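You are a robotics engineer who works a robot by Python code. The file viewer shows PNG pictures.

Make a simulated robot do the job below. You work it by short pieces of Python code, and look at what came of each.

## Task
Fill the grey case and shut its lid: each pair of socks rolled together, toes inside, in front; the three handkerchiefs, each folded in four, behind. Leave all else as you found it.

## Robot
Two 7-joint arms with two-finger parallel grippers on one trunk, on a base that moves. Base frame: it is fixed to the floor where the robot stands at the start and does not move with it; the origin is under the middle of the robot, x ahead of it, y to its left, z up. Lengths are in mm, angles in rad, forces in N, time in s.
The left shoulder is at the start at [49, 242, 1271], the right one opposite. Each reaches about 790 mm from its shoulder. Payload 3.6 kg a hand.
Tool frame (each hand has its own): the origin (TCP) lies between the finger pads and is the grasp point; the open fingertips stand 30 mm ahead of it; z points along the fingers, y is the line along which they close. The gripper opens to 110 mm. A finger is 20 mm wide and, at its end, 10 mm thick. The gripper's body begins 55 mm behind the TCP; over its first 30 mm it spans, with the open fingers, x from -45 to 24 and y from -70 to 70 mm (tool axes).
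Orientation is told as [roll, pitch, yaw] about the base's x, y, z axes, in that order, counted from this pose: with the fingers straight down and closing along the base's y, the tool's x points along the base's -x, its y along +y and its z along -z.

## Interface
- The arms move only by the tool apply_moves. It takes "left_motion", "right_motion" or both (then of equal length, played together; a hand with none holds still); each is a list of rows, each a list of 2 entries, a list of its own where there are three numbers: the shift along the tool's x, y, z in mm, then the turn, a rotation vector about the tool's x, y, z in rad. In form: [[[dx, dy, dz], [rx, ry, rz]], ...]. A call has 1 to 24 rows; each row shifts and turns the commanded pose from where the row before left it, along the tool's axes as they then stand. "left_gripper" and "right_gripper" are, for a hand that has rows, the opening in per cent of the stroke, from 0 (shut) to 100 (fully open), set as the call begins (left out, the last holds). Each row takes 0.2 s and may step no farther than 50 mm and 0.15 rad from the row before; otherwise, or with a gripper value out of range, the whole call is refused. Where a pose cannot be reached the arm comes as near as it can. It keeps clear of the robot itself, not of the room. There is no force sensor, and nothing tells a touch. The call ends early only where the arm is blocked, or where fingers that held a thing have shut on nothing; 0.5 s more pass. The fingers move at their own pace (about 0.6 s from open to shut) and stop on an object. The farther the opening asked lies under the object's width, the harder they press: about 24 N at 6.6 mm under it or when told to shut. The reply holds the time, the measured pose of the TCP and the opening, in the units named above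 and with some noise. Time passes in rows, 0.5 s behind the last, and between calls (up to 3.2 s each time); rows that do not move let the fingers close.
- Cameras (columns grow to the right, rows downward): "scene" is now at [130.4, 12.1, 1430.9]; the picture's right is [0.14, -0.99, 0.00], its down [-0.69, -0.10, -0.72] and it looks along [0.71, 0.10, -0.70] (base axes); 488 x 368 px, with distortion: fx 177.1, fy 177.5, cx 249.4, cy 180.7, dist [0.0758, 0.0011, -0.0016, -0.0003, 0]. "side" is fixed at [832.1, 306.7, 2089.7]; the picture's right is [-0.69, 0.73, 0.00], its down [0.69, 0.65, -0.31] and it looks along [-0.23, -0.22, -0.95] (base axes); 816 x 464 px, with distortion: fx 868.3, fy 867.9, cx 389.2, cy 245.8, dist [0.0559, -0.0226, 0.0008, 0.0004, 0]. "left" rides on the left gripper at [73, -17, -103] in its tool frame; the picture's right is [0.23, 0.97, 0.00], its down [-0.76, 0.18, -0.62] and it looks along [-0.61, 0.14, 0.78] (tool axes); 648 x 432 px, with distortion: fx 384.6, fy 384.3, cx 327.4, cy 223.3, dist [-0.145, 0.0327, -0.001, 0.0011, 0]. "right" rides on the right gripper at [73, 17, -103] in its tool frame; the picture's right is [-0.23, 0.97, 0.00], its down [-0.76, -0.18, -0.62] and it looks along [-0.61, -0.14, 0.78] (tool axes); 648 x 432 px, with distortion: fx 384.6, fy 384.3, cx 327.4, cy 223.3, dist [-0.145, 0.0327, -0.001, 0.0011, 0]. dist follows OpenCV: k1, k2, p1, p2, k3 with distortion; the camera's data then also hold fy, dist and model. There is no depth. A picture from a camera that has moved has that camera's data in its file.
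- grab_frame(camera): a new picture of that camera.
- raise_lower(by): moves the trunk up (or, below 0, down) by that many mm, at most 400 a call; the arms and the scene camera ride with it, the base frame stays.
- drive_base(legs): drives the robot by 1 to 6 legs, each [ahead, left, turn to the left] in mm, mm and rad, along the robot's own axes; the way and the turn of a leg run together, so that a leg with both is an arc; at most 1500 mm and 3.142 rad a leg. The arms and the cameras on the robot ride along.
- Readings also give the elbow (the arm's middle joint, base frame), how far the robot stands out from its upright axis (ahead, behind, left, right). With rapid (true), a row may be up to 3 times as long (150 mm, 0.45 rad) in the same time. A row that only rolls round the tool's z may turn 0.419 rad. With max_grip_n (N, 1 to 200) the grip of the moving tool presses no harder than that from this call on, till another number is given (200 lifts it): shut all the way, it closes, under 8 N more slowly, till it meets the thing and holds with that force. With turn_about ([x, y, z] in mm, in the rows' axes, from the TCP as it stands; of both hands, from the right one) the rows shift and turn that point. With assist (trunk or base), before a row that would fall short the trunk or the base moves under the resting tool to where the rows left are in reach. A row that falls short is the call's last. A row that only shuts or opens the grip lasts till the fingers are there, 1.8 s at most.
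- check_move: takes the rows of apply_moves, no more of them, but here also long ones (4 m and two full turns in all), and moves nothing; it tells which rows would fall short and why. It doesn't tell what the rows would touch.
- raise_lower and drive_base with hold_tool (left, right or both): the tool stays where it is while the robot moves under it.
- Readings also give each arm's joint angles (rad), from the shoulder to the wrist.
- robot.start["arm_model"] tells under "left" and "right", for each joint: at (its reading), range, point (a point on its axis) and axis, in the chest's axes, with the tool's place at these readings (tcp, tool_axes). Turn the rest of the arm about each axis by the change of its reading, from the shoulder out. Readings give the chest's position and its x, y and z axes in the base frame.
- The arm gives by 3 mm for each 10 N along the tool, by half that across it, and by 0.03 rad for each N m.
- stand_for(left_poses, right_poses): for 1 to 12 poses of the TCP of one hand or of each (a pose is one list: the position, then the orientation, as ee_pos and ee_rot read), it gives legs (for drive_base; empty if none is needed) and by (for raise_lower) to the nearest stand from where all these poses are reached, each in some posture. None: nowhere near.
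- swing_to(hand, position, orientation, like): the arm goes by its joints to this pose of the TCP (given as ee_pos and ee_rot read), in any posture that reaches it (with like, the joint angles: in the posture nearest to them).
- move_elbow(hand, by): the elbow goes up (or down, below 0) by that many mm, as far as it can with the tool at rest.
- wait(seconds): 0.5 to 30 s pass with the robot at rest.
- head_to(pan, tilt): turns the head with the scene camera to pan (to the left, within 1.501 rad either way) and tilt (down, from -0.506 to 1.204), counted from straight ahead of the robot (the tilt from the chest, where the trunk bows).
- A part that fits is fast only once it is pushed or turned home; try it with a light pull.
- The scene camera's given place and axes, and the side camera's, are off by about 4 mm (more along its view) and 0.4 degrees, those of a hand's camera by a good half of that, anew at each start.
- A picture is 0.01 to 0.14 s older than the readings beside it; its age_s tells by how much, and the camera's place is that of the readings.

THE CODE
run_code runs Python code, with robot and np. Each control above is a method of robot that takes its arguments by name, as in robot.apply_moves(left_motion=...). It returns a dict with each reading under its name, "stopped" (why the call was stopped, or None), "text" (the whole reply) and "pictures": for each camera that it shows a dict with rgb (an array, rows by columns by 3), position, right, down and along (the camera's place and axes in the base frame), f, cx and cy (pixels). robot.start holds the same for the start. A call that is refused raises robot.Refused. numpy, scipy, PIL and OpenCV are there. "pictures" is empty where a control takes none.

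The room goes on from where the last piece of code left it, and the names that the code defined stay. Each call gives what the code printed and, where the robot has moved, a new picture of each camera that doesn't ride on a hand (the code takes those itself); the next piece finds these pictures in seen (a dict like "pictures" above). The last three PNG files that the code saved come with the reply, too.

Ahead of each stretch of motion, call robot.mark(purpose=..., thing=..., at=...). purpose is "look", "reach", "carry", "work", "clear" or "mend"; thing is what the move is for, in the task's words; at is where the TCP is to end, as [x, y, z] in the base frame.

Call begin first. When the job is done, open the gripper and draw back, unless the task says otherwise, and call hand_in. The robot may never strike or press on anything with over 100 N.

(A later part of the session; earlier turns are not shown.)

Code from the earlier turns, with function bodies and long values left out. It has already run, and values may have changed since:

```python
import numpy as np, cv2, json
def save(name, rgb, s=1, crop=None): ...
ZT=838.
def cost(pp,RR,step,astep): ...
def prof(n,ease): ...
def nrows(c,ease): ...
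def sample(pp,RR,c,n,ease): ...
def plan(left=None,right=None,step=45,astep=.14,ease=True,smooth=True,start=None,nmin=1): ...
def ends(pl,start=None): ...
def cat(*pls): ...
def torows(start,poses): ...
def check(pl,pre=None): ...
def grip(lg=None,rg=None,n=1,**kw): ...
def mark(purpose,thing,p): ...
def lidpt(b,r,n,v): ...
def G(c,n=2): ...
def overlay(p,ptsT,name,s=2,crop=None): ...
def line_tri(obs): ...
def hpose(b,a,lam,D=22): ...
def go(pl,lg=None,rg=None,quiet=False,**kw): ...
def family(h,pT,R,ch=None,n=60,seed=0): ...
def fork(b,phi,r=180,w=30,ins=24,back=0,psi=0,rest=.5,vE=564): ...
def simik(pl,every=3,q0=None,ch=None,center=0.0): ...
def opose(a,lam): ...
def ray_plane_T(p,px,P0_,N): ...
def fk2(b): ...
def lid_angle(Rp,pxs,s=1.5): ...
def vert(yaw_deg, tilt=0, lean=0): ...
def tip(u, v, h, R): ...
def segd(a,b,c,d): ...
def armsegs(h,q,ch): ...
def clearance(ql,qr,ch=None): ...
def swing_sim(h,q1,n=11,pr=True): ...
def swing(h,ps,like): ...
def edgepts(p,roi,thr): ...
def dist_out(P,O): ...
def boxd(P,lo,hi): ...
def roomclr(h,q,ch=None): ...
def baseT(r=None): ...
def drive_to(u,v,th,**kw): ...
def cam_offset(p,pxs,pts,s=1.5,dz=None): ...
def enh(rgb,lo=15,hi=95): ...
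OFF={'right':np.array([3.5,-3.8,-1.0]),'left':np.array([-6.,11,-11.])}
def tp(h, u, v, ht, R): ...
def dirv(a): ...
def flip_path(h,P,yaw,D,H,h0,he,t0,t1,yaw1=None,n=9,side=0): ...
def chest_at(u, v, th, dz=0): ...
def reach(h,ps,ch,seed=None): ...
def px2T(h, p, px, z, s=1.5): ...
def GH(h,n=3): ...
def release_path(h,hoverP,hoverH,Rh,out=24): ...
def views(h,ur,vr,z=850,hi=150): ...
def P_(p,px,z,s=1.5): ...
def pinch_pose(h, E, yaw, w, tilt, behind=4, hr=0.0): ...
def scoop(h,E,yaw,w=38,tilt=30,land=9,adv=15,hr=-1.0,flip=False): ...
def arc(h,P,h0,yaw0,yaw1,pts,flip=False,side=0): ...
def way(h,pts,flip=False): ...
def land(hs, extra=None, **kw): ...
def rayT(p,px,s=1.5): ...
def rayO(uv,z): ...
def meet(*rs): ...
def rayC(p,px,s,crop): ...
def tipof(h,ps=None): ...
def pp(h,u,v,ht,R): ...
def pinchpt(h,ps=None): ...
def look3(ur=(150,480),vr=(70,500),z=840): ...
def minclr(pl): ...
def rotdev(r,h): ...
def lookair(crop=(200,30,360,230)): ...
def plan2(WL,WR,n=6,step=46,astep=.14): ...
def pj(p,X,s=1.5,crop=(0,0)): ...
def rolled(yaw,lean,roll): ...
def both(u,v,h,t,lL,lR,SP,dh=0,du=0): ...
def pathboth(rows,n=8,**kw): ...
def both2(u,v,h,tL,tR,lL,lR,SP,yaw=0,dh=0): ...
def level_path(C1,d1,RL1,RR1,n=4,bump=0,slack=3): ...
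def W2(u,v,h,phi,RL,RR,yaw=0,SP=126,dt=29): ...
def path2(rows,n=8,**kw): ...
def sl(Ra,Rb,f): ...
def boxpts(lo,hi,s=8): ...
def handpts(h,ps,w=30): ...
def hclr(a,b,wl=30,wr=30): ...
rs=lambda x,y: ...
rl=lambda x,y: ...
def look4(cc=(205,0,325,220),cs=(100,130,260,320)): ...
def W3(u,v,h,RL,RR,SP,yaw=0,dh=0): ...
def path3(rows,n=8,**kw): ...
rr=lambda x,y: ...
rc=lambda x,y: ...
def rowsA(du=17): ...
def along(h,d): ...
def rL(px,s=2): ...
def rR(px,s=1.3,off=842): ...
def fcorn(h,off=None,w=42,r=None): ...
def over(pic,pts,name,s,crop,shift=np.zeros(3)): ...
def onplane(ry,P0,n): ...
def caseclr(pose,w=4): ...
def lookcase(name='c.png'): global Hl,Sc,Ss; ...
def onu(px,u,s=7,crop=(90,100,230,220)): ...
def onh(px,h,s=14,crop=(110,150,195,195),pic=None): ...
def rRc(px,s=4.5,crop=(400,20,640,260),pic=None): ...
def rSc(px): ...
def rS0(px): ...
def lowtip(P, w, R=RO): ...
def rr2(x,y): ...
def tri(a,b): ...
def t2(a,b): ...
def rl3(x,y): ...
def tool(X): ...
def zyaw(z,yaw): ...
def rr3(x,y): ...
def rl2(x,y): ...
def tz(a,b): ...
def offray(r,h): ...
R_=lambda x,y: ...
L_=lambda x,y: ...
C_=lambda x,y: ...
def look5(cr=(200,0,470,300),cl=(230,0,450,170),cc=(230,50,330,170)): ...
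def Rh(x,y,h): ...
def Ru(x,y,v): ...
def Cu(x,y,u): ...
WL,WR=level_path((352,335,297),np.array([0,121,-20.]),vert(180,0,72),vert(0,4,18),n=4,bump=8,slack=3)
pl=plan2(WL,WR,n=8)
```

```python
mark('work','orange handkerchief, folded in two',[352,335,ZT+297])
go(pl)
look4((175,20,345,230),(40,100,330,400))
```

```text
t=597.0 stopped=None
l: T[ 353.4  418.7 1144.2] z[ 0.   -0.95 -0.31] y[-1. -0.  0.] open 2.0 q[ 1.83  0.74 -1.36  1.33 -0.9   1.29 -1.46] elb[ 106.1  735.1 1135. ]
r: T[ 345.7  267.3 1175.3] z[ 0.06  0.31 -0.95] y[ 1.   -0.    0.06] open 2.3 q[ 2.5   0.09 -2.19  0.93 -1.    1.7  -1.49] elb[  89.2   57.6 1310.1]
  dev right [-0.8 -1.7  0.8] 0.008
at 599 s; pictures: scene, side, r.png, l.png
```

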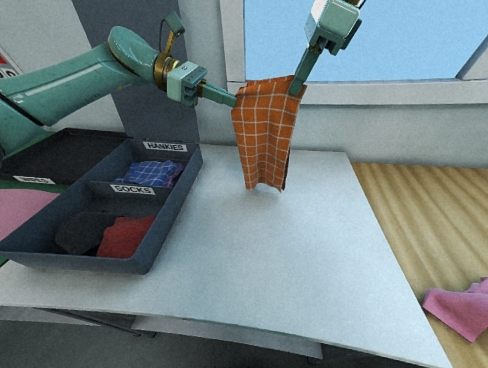

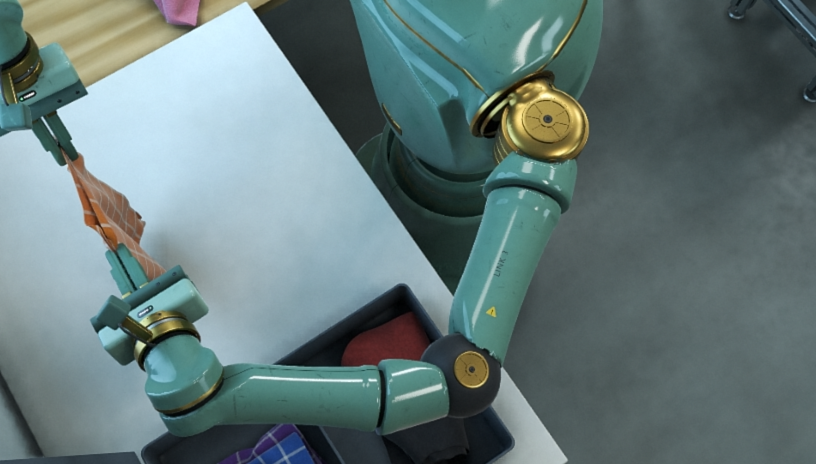

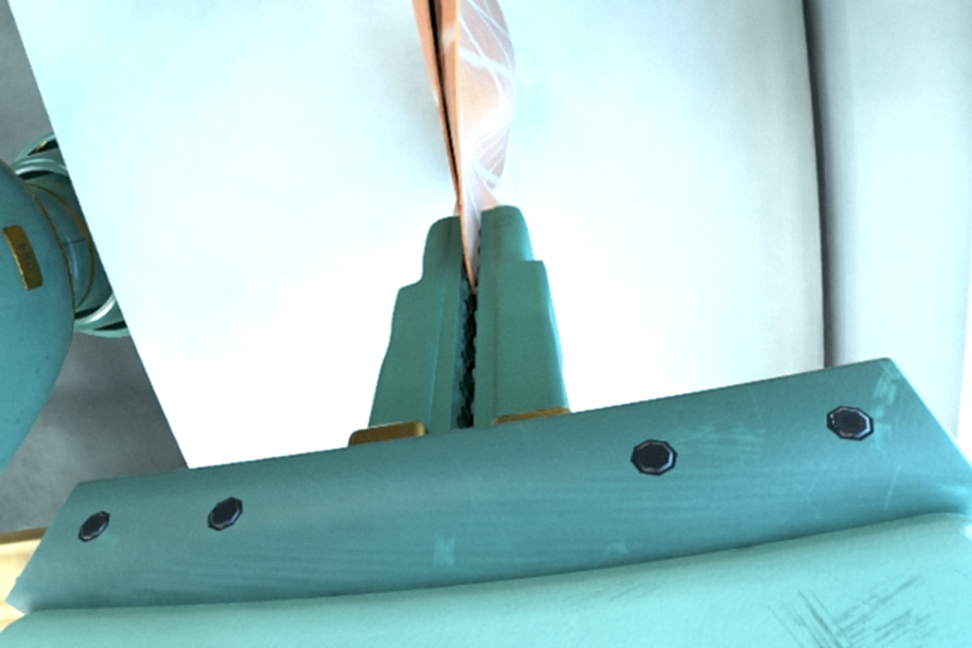

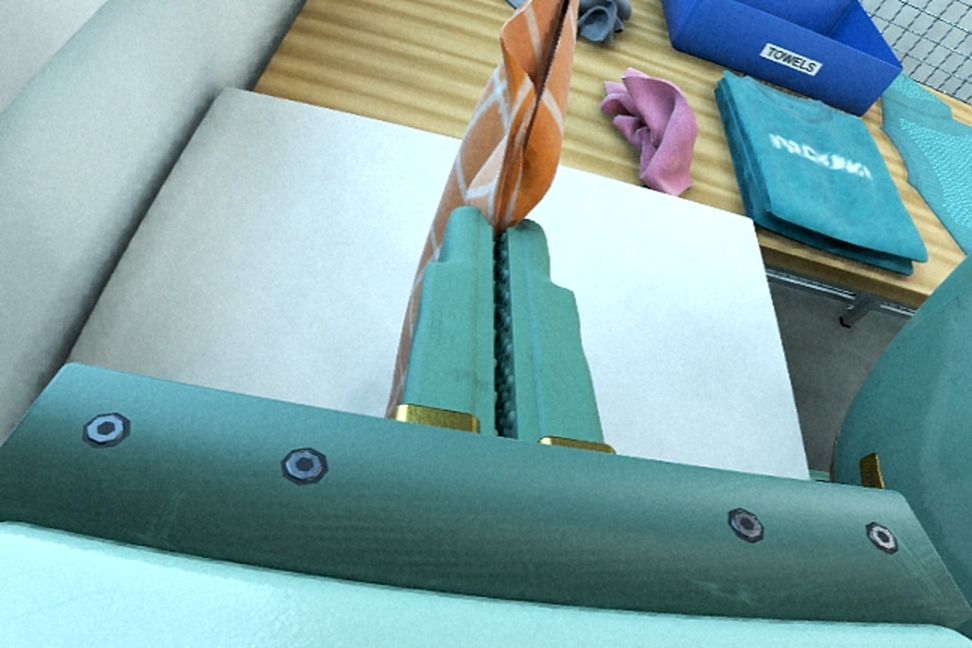

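View c.png

```text
The path c.png is not an absolute path, it should start with `/`. Maybe you meant /c.png?
```

```python
Sc=G('scene',6);cc=(210,55,330,205);save('s.png',enh(Sc['rgb'],10,200),8,cc)
Ss=G('side',3);save('t.png',enh(Ss['rgb'],5,170),6,(40,120,200,300))
```

```text
at 599 s; pictures: s.png, t.png
```

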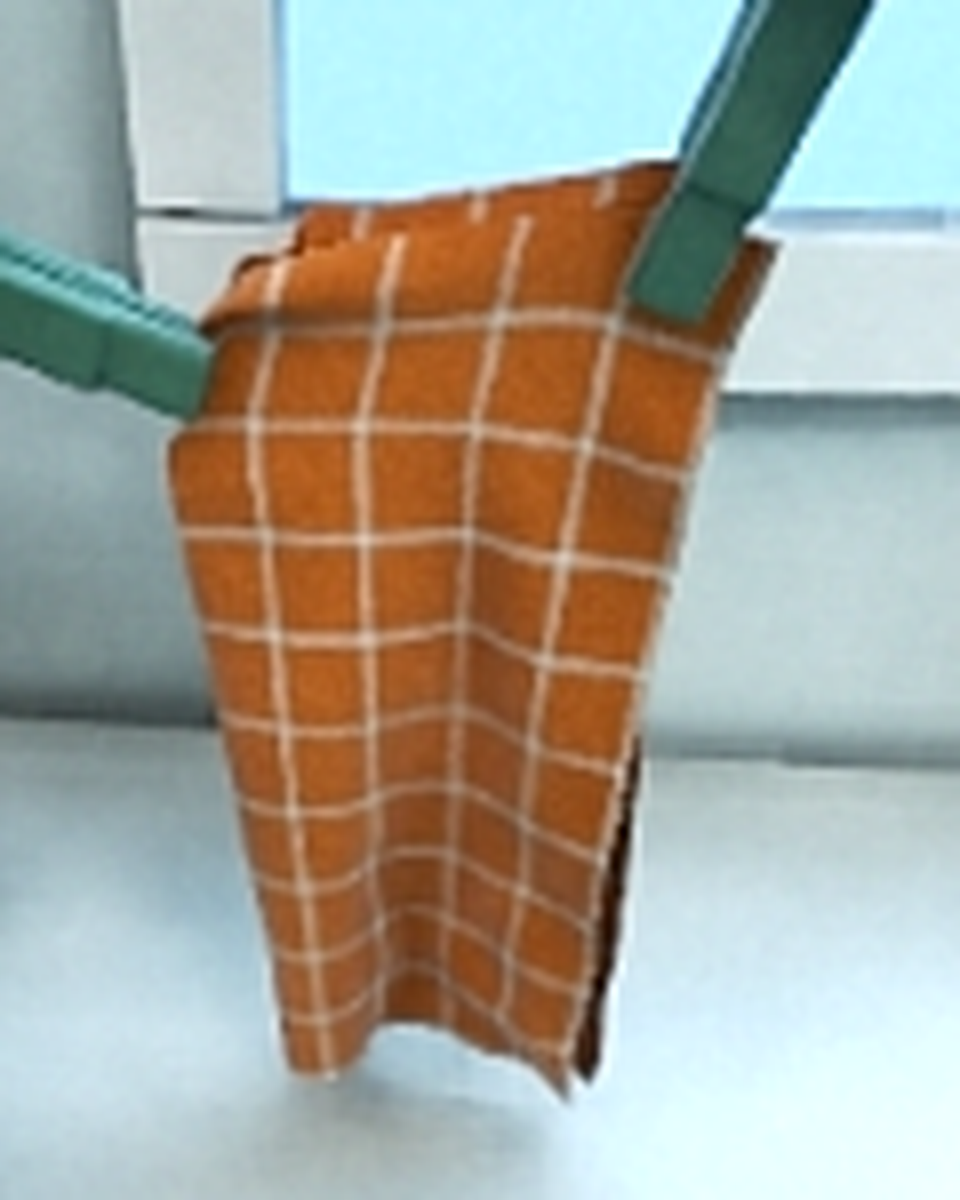

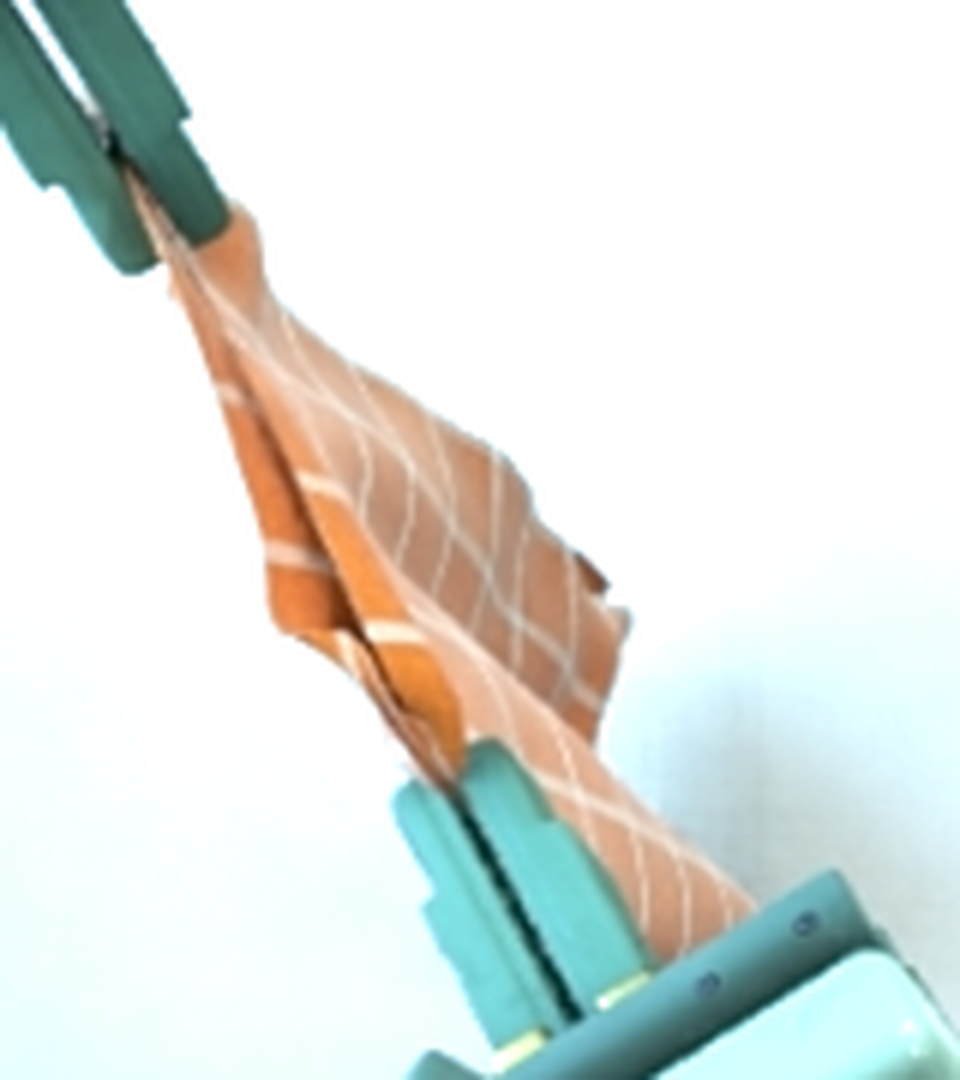

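```python
C_=lambda x,y:rayC(Sc,(x,y),8,cc);S_=lambda x,y:rayC(Ss,(x,y),6,(40,120,200,300))
print('nearBR',meet(C_(570,1102),S_(630,608)),'farBR',meet(C_(590,1085),S_(608,585)))
print('N',meet(C_(780,243),S_(240,203)))
def Cu(x,y,u):
    o,d=C_(x,y);s=(u-o[0])/d[0];return (o+s*d-[0,0,ZT]).round(1)
for p in((288,1068),(335,1080),(400,1020),(445,1025),(500,1055),(170,450),(200,625),(238,795),(262,950),(715,360),(670,575),(625,770),(590,930),(195,420),(210,345),(630,305),(700,320)):print(p,Cu(*p,340),Cu(*p,352))
```

```text
nearBR (array([321.4, 264.8,  28.4]), [1.6, 1.6]) farBR (array([323. , 259. ,  36.3]), [0.5, 0.5])
N (array([331.3, 266.7, 320.9]), [15.8, 15.8])
(288, 1068) [340.  380.8  12.9] [352.  382.6   0. ]
(335, 1080) [340. 361.   8.] [352.  362.3  -5.1]
(400, 1020) [340.  335.1  46.3] [352.  335.6  34.4]
(445, 1025) [340.  317.2  45.6] [352.  317.1  33.6]
(500, 1055) [340.  294.2  31.1] [352.  293.5  18.7]
(170, 450) [340.  410.1 269.5] [352.  412.8 264.3]
(200, 625) [340.  405.  214.8] [352.  407.6 207.9]
(238, 795) [340.  395.8 150.3] [352.  398.1 141.5]
(262, 950) [340.  389.6  78.2] [352.  391.8  67.2]
(715, 360) [340.  261.7 299.1] [352.  260.  294.7]
(670, 575) [340.  262.6 239.3] [352.  260.9 233.1]
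(625, 770) [340.  265.2 170.6] [352.  263.6 162.4]
(590, 930) [340.  267.4 100.4] [352.  265.9  90.1]
(195, 420) [340.  402.2 278.3] [352.  404.6 273.3]
(210, 345) [340.  396.6 298.4] [352.  398.9 294. ]
(630, 305) [340.  285.7 311.8] [352.  284.7 307.8]
(700, 320) [340.  267.5 308.6] [352.  265.9 304.6]
at 599 s; pictures: none, as the robot has not moved
```

```python
mark('work','orange handkerchief, spread the strip',[352,271,ZT+307])
pl=plan(right=[pp('right',352,271,307,vert(0,4,4))],astep=.1)
t=check(pl)
if 'every row' in t:go(pl)
Sc=G('scene',6);cc=(210,55,330,205);save('s.png',enh(Sc['rgb'],10,200),8,cc)
Ss=G('side',3);save('t.png',enh(Ss['rgb'],5,170),6,(40,120,200,300))
```

```text
check: every row is in reach
t=600.0 stopped=None
l: T[ 352.6  418.8 1144.5] z[ 0.   -0.95 -0.3 ] y[-1.   -0.01  0.  ] open 2.0 q[ 1.82  0.74 -1.35  1.33 -0.89  1.29 -1.46] elb[ 105.   735.9 1134. ]
r: T[ 344.7  271.4 1177.6] z[ 0.07  0.08 -0.99] y[1.   0.   0.07] open 2.3 q[ 2.48 -0.06 -2.2   0.75 -1.26  1.96 -1.59] elb[  91.7  106.8 1304.3]
  dev right [-1.7 -1.3  1.7] 0.006
at 601 s; pictures: scene, side, s.png, t.png
```

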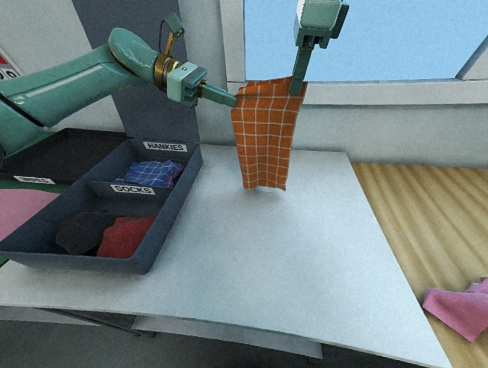

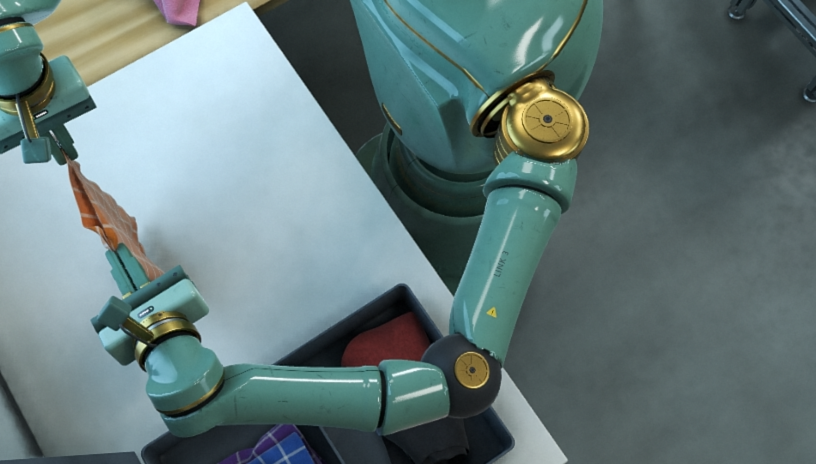

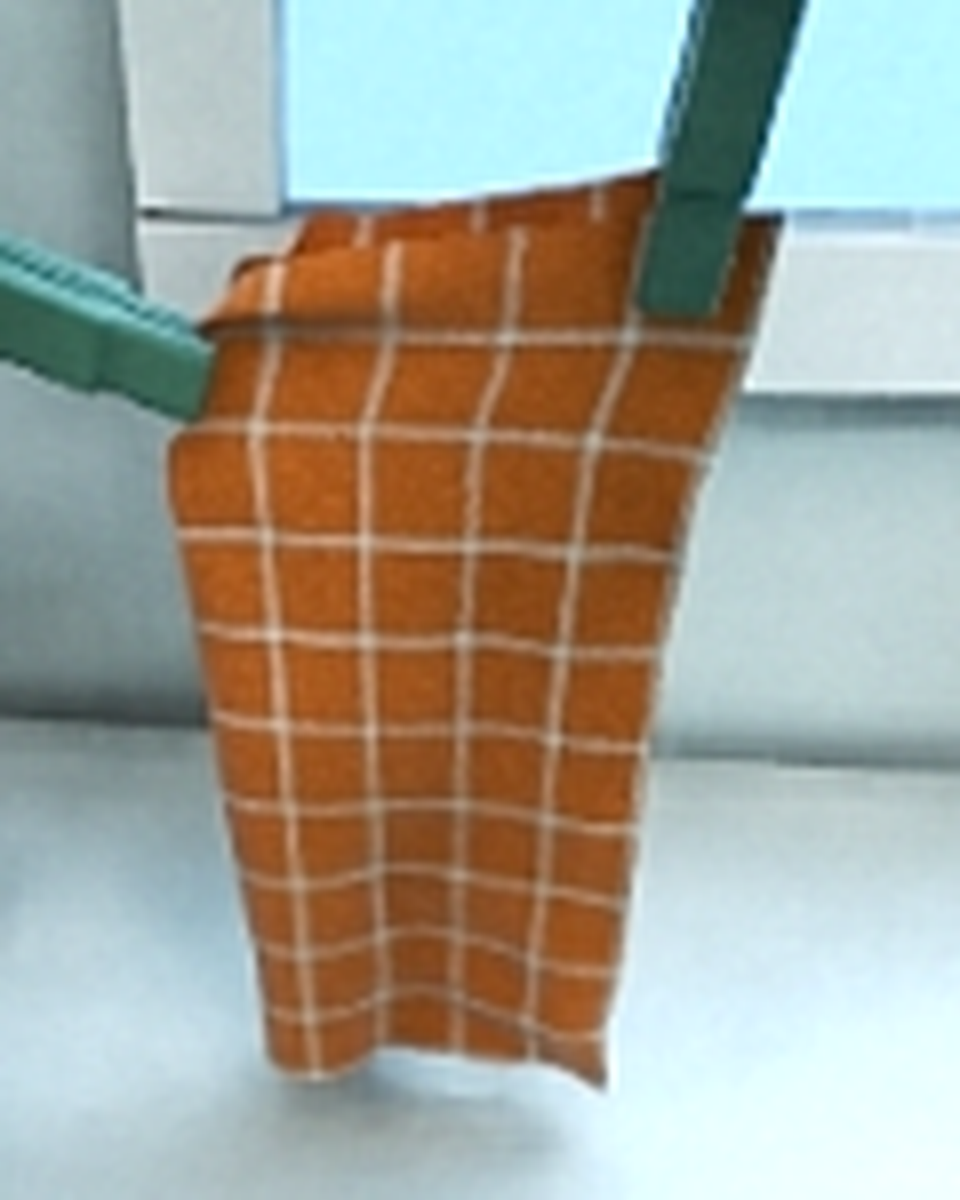

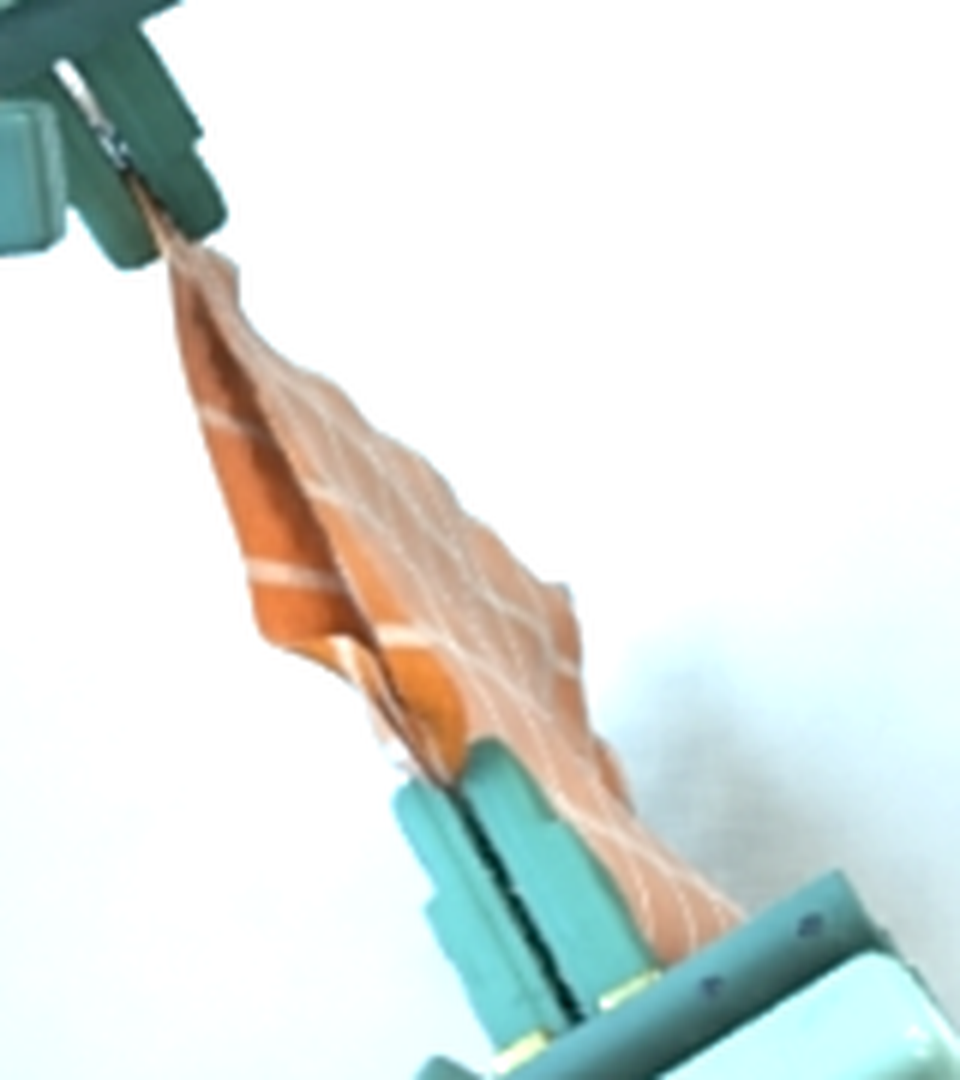

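```python
def rowsB():
    R=[]
    for i,(u,h,phi) in enumerate([(290,243,-3),(245,194,-6),(200,148,-8),(155,106,-10)]):
        f=(i+1)/4
        R.append((u+17,334,h+5*(1-f)+2,phi,vert(180,-9*f,72+(55-72)*f),vert(0,4+6*f,4+2*f),0,125,20))
    return R
pl=path2(rowsB(),n=8);print(len(pl['left']))
for a,b in zip(pl['left'],pl['right']):print(pinchpt('left',a).round(),pinchpt('right',b).round(),hclr(a,b,3,3)[0])
t=check(pl)
```

```text
8
[337. 396. 271.] [337. 271. 291.] 111.9
[317. 396. 249.] [316. 271. 269.] 108.1
[291. 397. 220.] [290. 272. 240.] 102.8
[263. 396. 189.] [261. 272. 208.] 96.8
[235. 396. 158.] [232. 271. 178.] 90.7
[209. 397. 132.] [206. 272. 152.] 85.1
[188. 396. 112.] [185. 272. 132.] 80.5
[174. 397.  98.] [170. 272. 118.] 77.2
check: every row is in reach
at 601 s; pictures: scene, side
```

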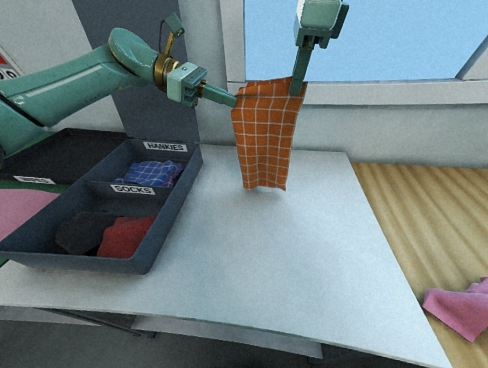

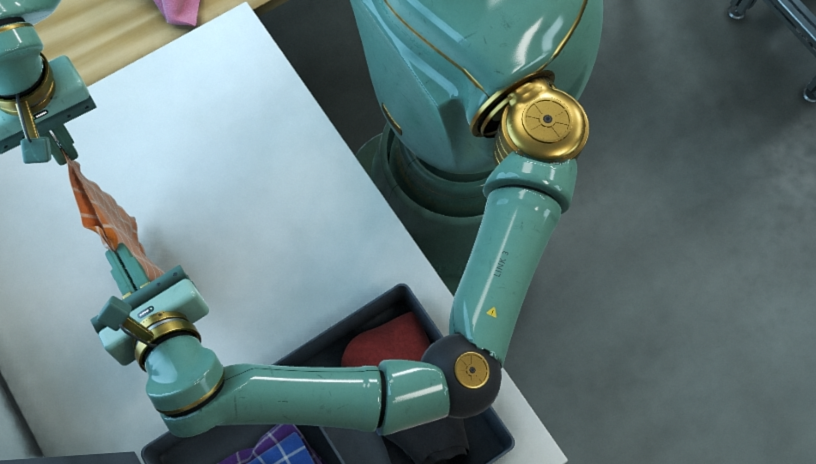

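```python
rows=[(r[0]+8,)+r[1:2]+(r[2]-(3 if i<3 else 0),)+r[3:] for i,r in enumerate(rowsB())]
pl=path2(rows,n=9)
t=check(pl)
if 'every row' in t:
    mark('work','orange handkerchief, lay lower half',[180,334,ZT+108]);go(pl)
Sc=G('scene',6);cc=(190,130,350,300);save('s.png',enh(Sc['rgb'],10,200),6,cc)
Ss=G('side',3);cs=(100,90,330,320);save('t.png',enh(Ss['rgb'],5,170),4,cs)
```

```text
check: every row is in reach
t=603.0 stopped=None
l: T[179.3 416.1 963.4] z[ 0.09 -0.82 -0.56] y[-0.99 -0.   -0.16] open 2.0 q[ 1.71  1.14 -1.65  2.25 -1.37  0.68 -0.98] elb[  14.2  819.8 1103. ]
r: T[167.7 272.3 988. ] z[ 0.17  0.11 -0.98] y[ 0.99 -0.    0.17] open 2.3 q[ 2.56  0.25 -2.15  2.1  -1.45  1.   -0.31] elb[  73.5    9.5 1320.8]
  dev right [-1.9  0.1  1.8] 0.008
at 603 s; pictures: scene, side, s.png, t.png
```

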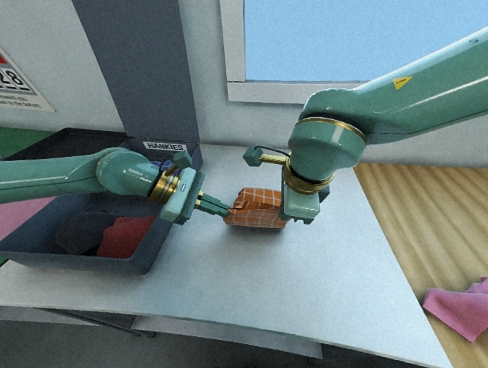

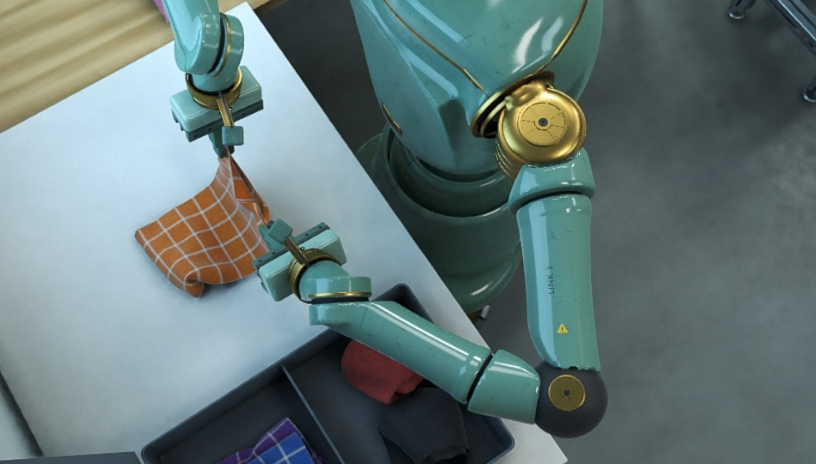

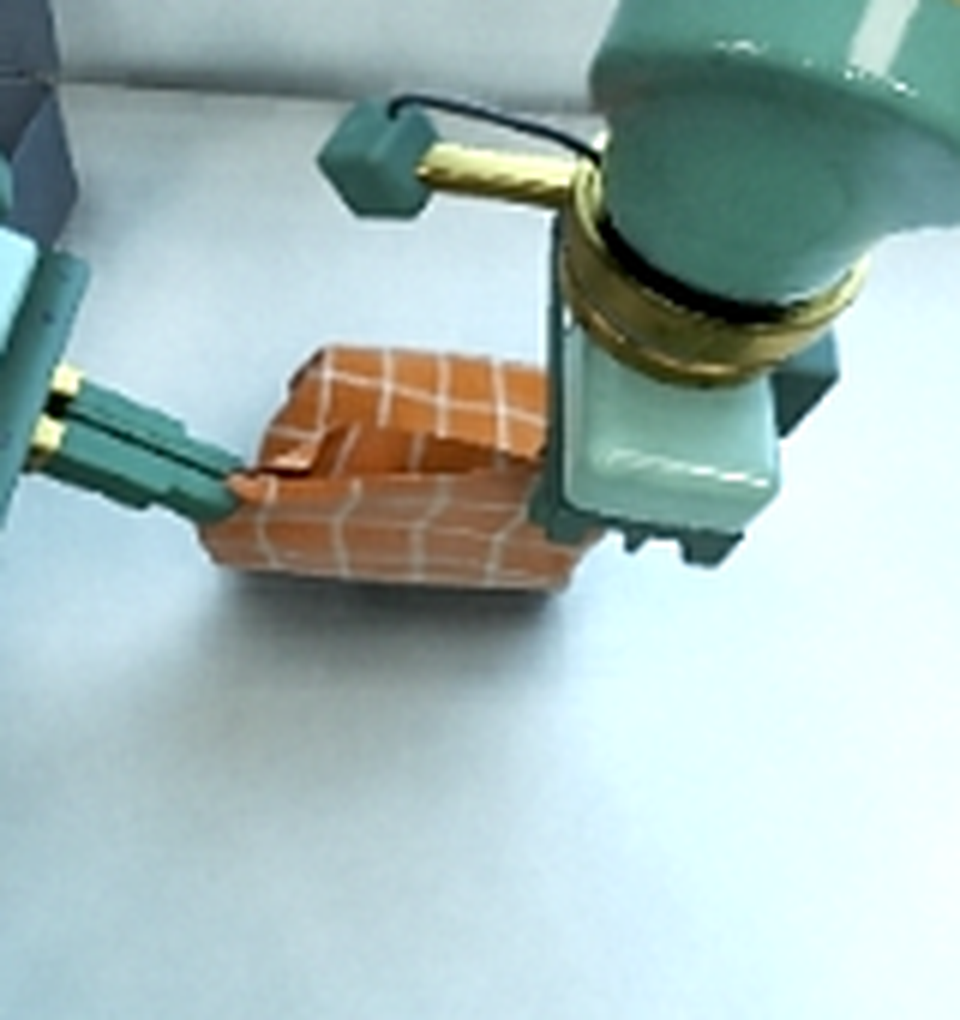

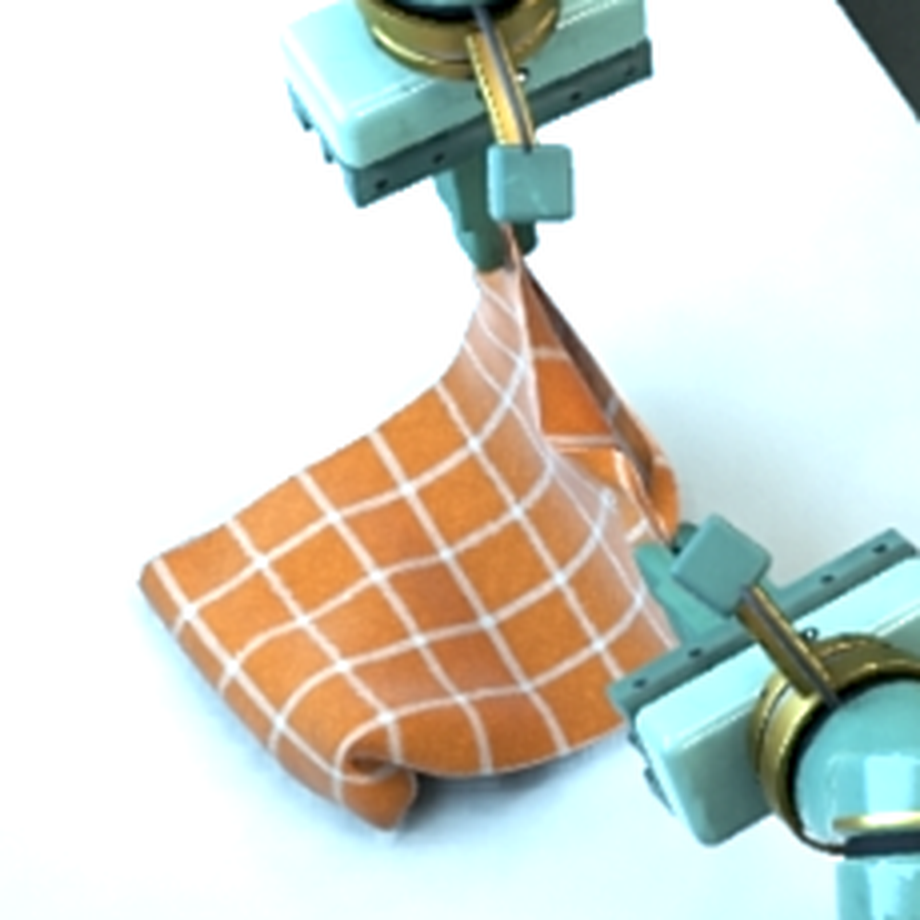

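```python
for i in range(5):GH('right',1);GH('left',1)
Hr=GH('right',2);Hl=GH('left',2)
save('r.png',enh(Hr['rgb'],10,230),2);save('l.png',enh(Hl['rgb'],10,230),2)
C_=lambda x,y:rayC(Sc,(x,y),6,cc);S_=lambda x,y:rayC(Ss,(x,y),4,cs)
for c,s in(((500,405),(188,615)),((443,398),(232,668)),((385,387),(280,722)),((323,372),(338,778))):print(meet(C_(*c),S_(*s)))
for c,s in(((500,405),(260,562)),((443,398),(303,622)),((385,387),(343,666)),((323,372),(392,717))):print(meet(C_(*c),S_(*s)))
```

```text
(array([336.5, 283.2, -12.5]), [5.1, 5.1])
(array([331.7, 314.8,  -4.6]), [5.7, 5.7])
(array([326.2, 347.3,   6.4]), [5.3, 5.3])
(array([318.8, 381.8,  21.2]), [3.5, 3.5])
(array([304.1, 289.4,  21.3]), [0.5, 0.5])
(array([302.2, 319.6,  24.4]), [0.2, 0.2])
(array([297.3, 348.5,  35.8]), [1.0, 1.0])
(array([291.7, 379.8,  48.9]), [0.5, 0.5])
at 603 s; pictures: r.png, l.png
```

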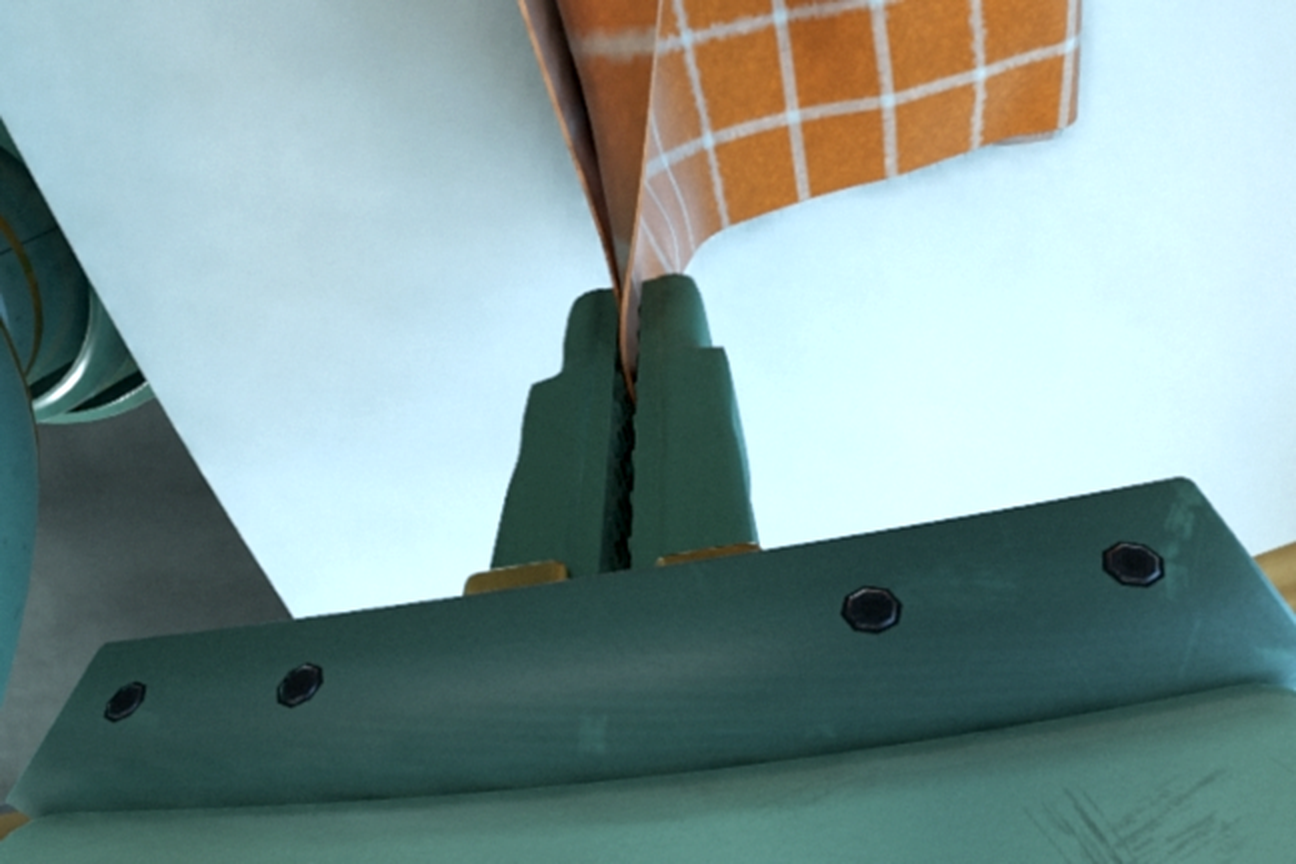

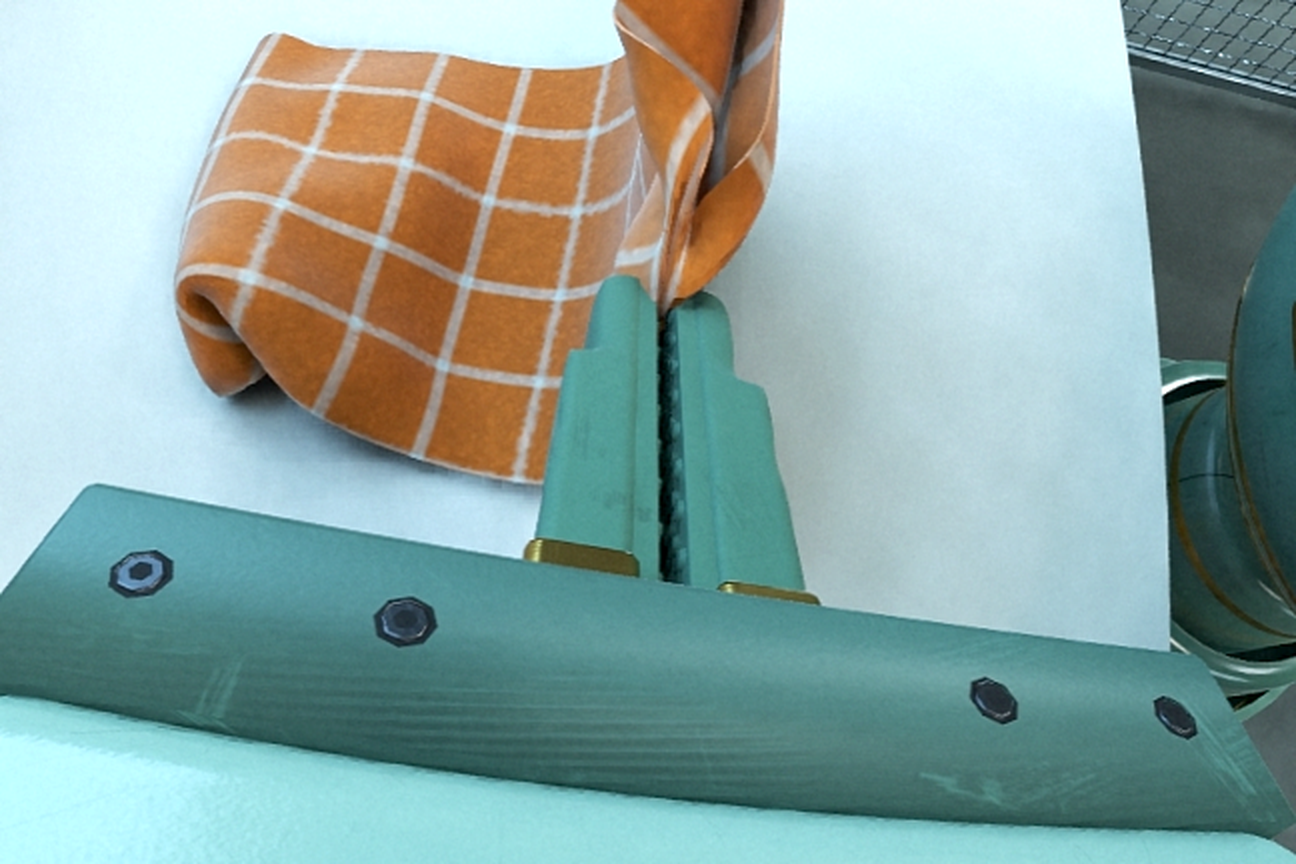

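```python
def rw(u,h,phi,tl,ll,tr,lr=4):return (u,334,h,phi,vert(180,tl,ll),vert(0,tr,lr),0,125,20)
rows=[rw(215,175,-6,-9,60,11),rw(270,250,-3,-9,67,13),rw(335,296,0,-10,71,15),rw(388,294,0,-11,72,17)]
pl=path2(rows,n=9);print(len(pl['left']))
print([hclr(a,b,3,3)[0] for a,b in zip(pl['left'],pl['right'])])
t=check(pl)
if 'every row' in t:
    mark('mend','orange handkerchief, hem rolled under',[388,334,ZT+294]);go(pl)
Sc=G('scene',6);cc=(210,55,330,205);save('s.png',enh(Sc['rgb'],10,200),8,cc)
Ss=G('side',3);cs=(0,120,200,330);save('t.png',enh(Ss['rgb'],5,170),5,cs)
```

```text
11
[np.float64(79.0), np.float64(81.5), np.float64(84.7), np.float64(91.2), np.float64(99.2), np.float64(105.7), np.float64(110.1), np.float64(112.3), np.float64(112.4), np.float64(112.4), np.float64(112.4)]
check: every row is in reach
t=606.0 stopped=None
l: T[ 386.9  419.3 1140.7] z[ 0.06 -0.95 -0.3 ] y[-0.98 -0.   -0.19] open 2.0 q[ 1.81  0.67 -1.32  1.18 -0.95  1.32 -1.68] elb[ 119.   716.8 1130. ]
r: T[ 374.8  272.  1172.5] z[ 0.29  0.08 -0.95] y[ 0.96 -0.    0.29] open 2.3 q[ 2.5   0.   -2.14  0.91 -1.33  1.65 -1.36] elb[  89.2   86.5 1308.1]
at 607 s; pictures: scene, side, s.png, t.png
```

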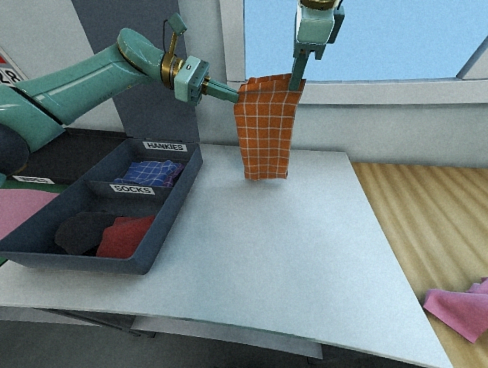

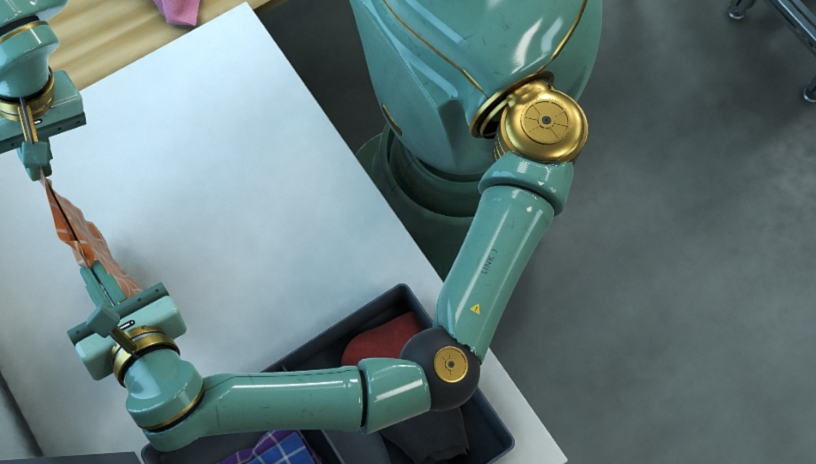

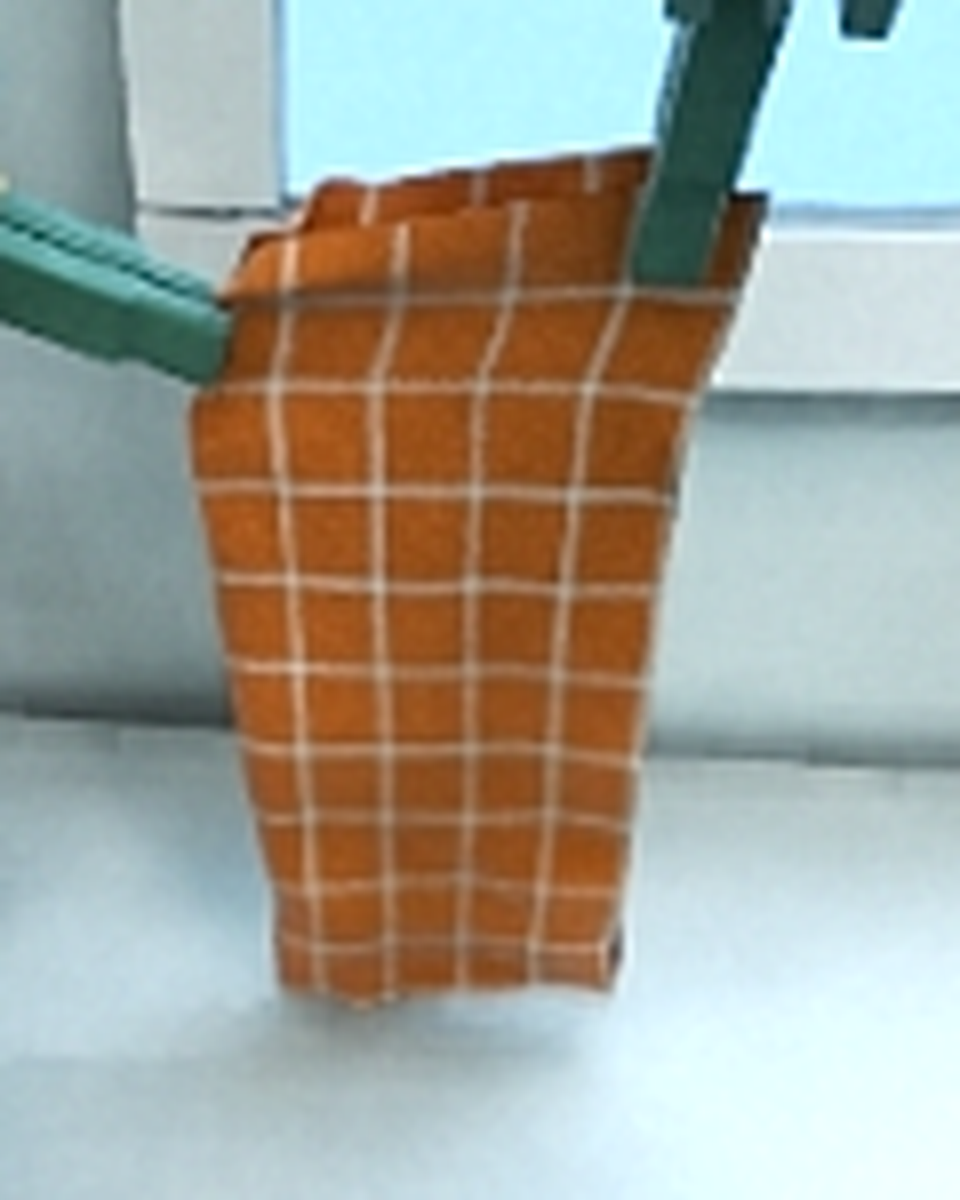

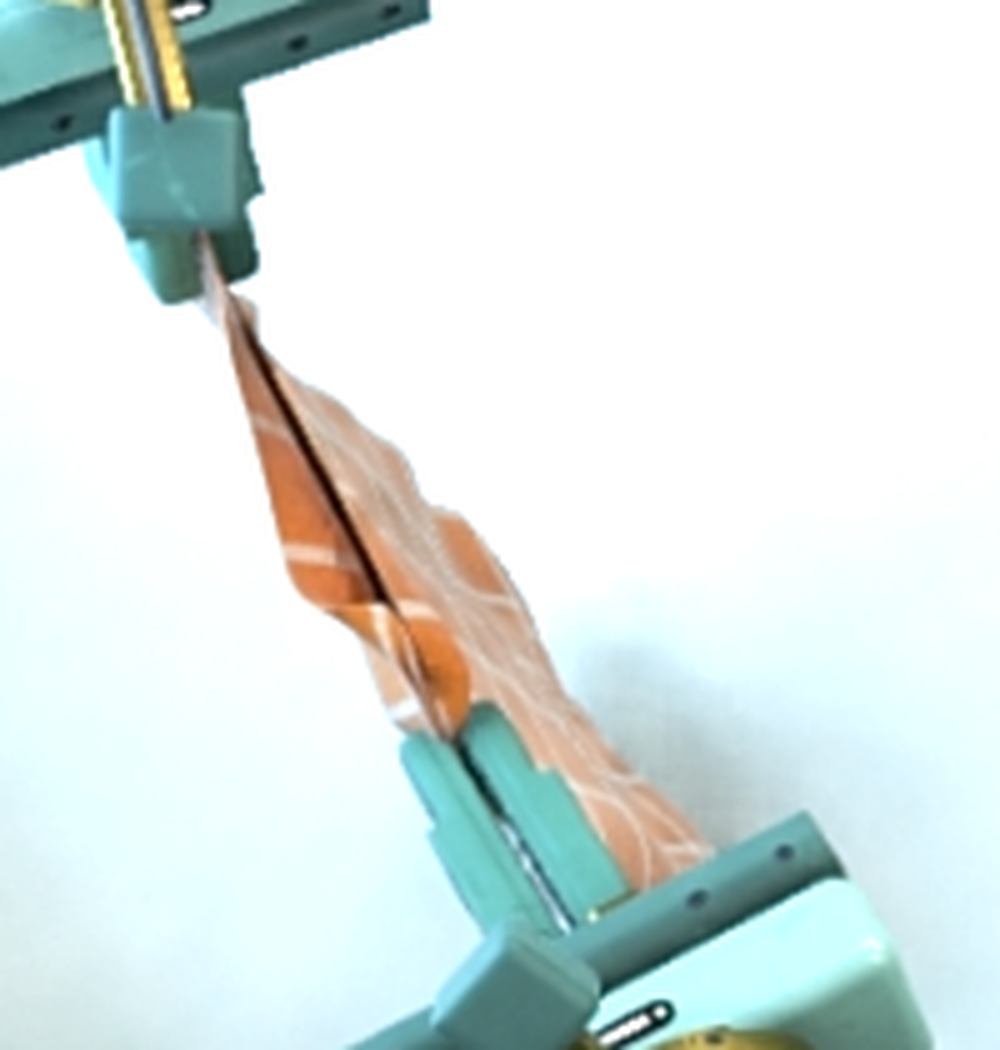

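```python
C_=lambda x,y:rayC(Sc,(x,y),8,cc)
for p in((283,985),(360,1005),(465,988),(610,992),(465,945),(465,880)):print(p,Cu(*p,380),Cu(*p,392),Cu(*p,404))
rows=[rw(372,268,0,-11,71,17),rw(335,257,-2,-10,70,15),rw(292,240,-4,-9,68,14)]
pl=path2(rows,n=6);print(len(pl['left']))
t=check(pl)
```

```text
(283, 985) [380.  388.   21.4] [392.  389.9   9.9] [404.  391.7  -1.6]
(360, 1005) [380.  354.4  13.1] [392.  355.3   1.3] [404.  356.3 -10.4]
(465, 988) [380.  309.8  28. ] [392.  309.6  16.7] [404.  309.4   5.4]
(610, 992) [380.  249.8  32.1] [392.  247.9  20.9] [404.  246.    9.7]
(465, 945) [380.  311.5  52.3] [392.  311.3  41.6] [404.  311.1  30.9]
(465, 880) [380.  313.9  86.4] [392.  313.8  76.7] [404.  313.6  67. ]
6
check: every row is in reach
at 607 s; pictures: scene, side
```

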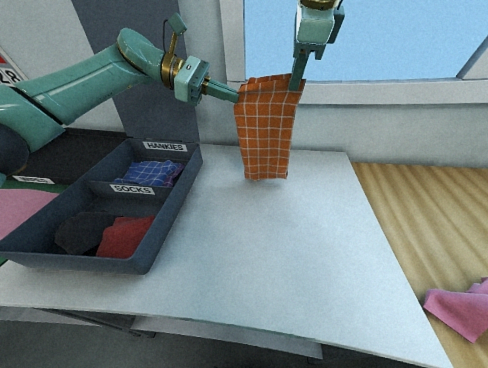

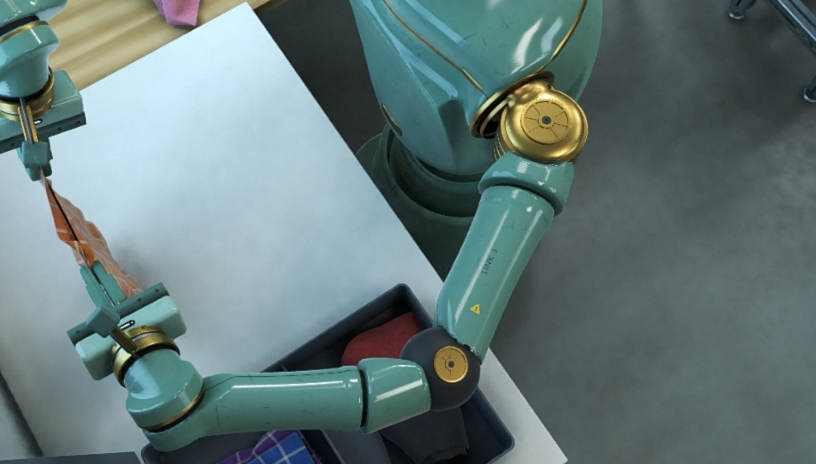

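```python
rows=[rw(373,275,0,-11,71,17),rw(335,263,-2,-10,70,15),rw(290,243,-4,-9,68,14)]
pl=path2(rows,n=6)
mark('work','orange handkerchief, lay lower half',[290,334,ZT+243]);go(pl)
Sc=G('scene',6);cc=(210,75,330,225);save('s.png',enh(Sc['rgb'],10,200),8,cc)
Ss=G('side',3);cs=(50,120,250,330);save('t.png',enh(Ss['rgb'],5,170),5,cs)
```

```text
t=608.4 stopped=None
l: T[ 289.7  419.6 1092.5] z[ 0.06 -0.93 -0.37] y[-0.99 -0.   -0.16] open 2.0 q[ 1.74  0.95 -1.37  1.75 -0.95  1.01 -1.4 ] elb[  62.4  784.  1115.1]
r: T[ 276.9  272.5 1122.6] z[ 0.24  0.08 -0.97] y[ 0.97 -0.    0.24] open 2.3 q[ 2.62  0.2  -2.1   1.54 -1.31  1.41 -0.92] elb[  59.9   26.  1338.8]
  dev right [-1.7 -0.8  1.6] 0.006
at 609 s; pictures: scene, side, s.png, t.png
```

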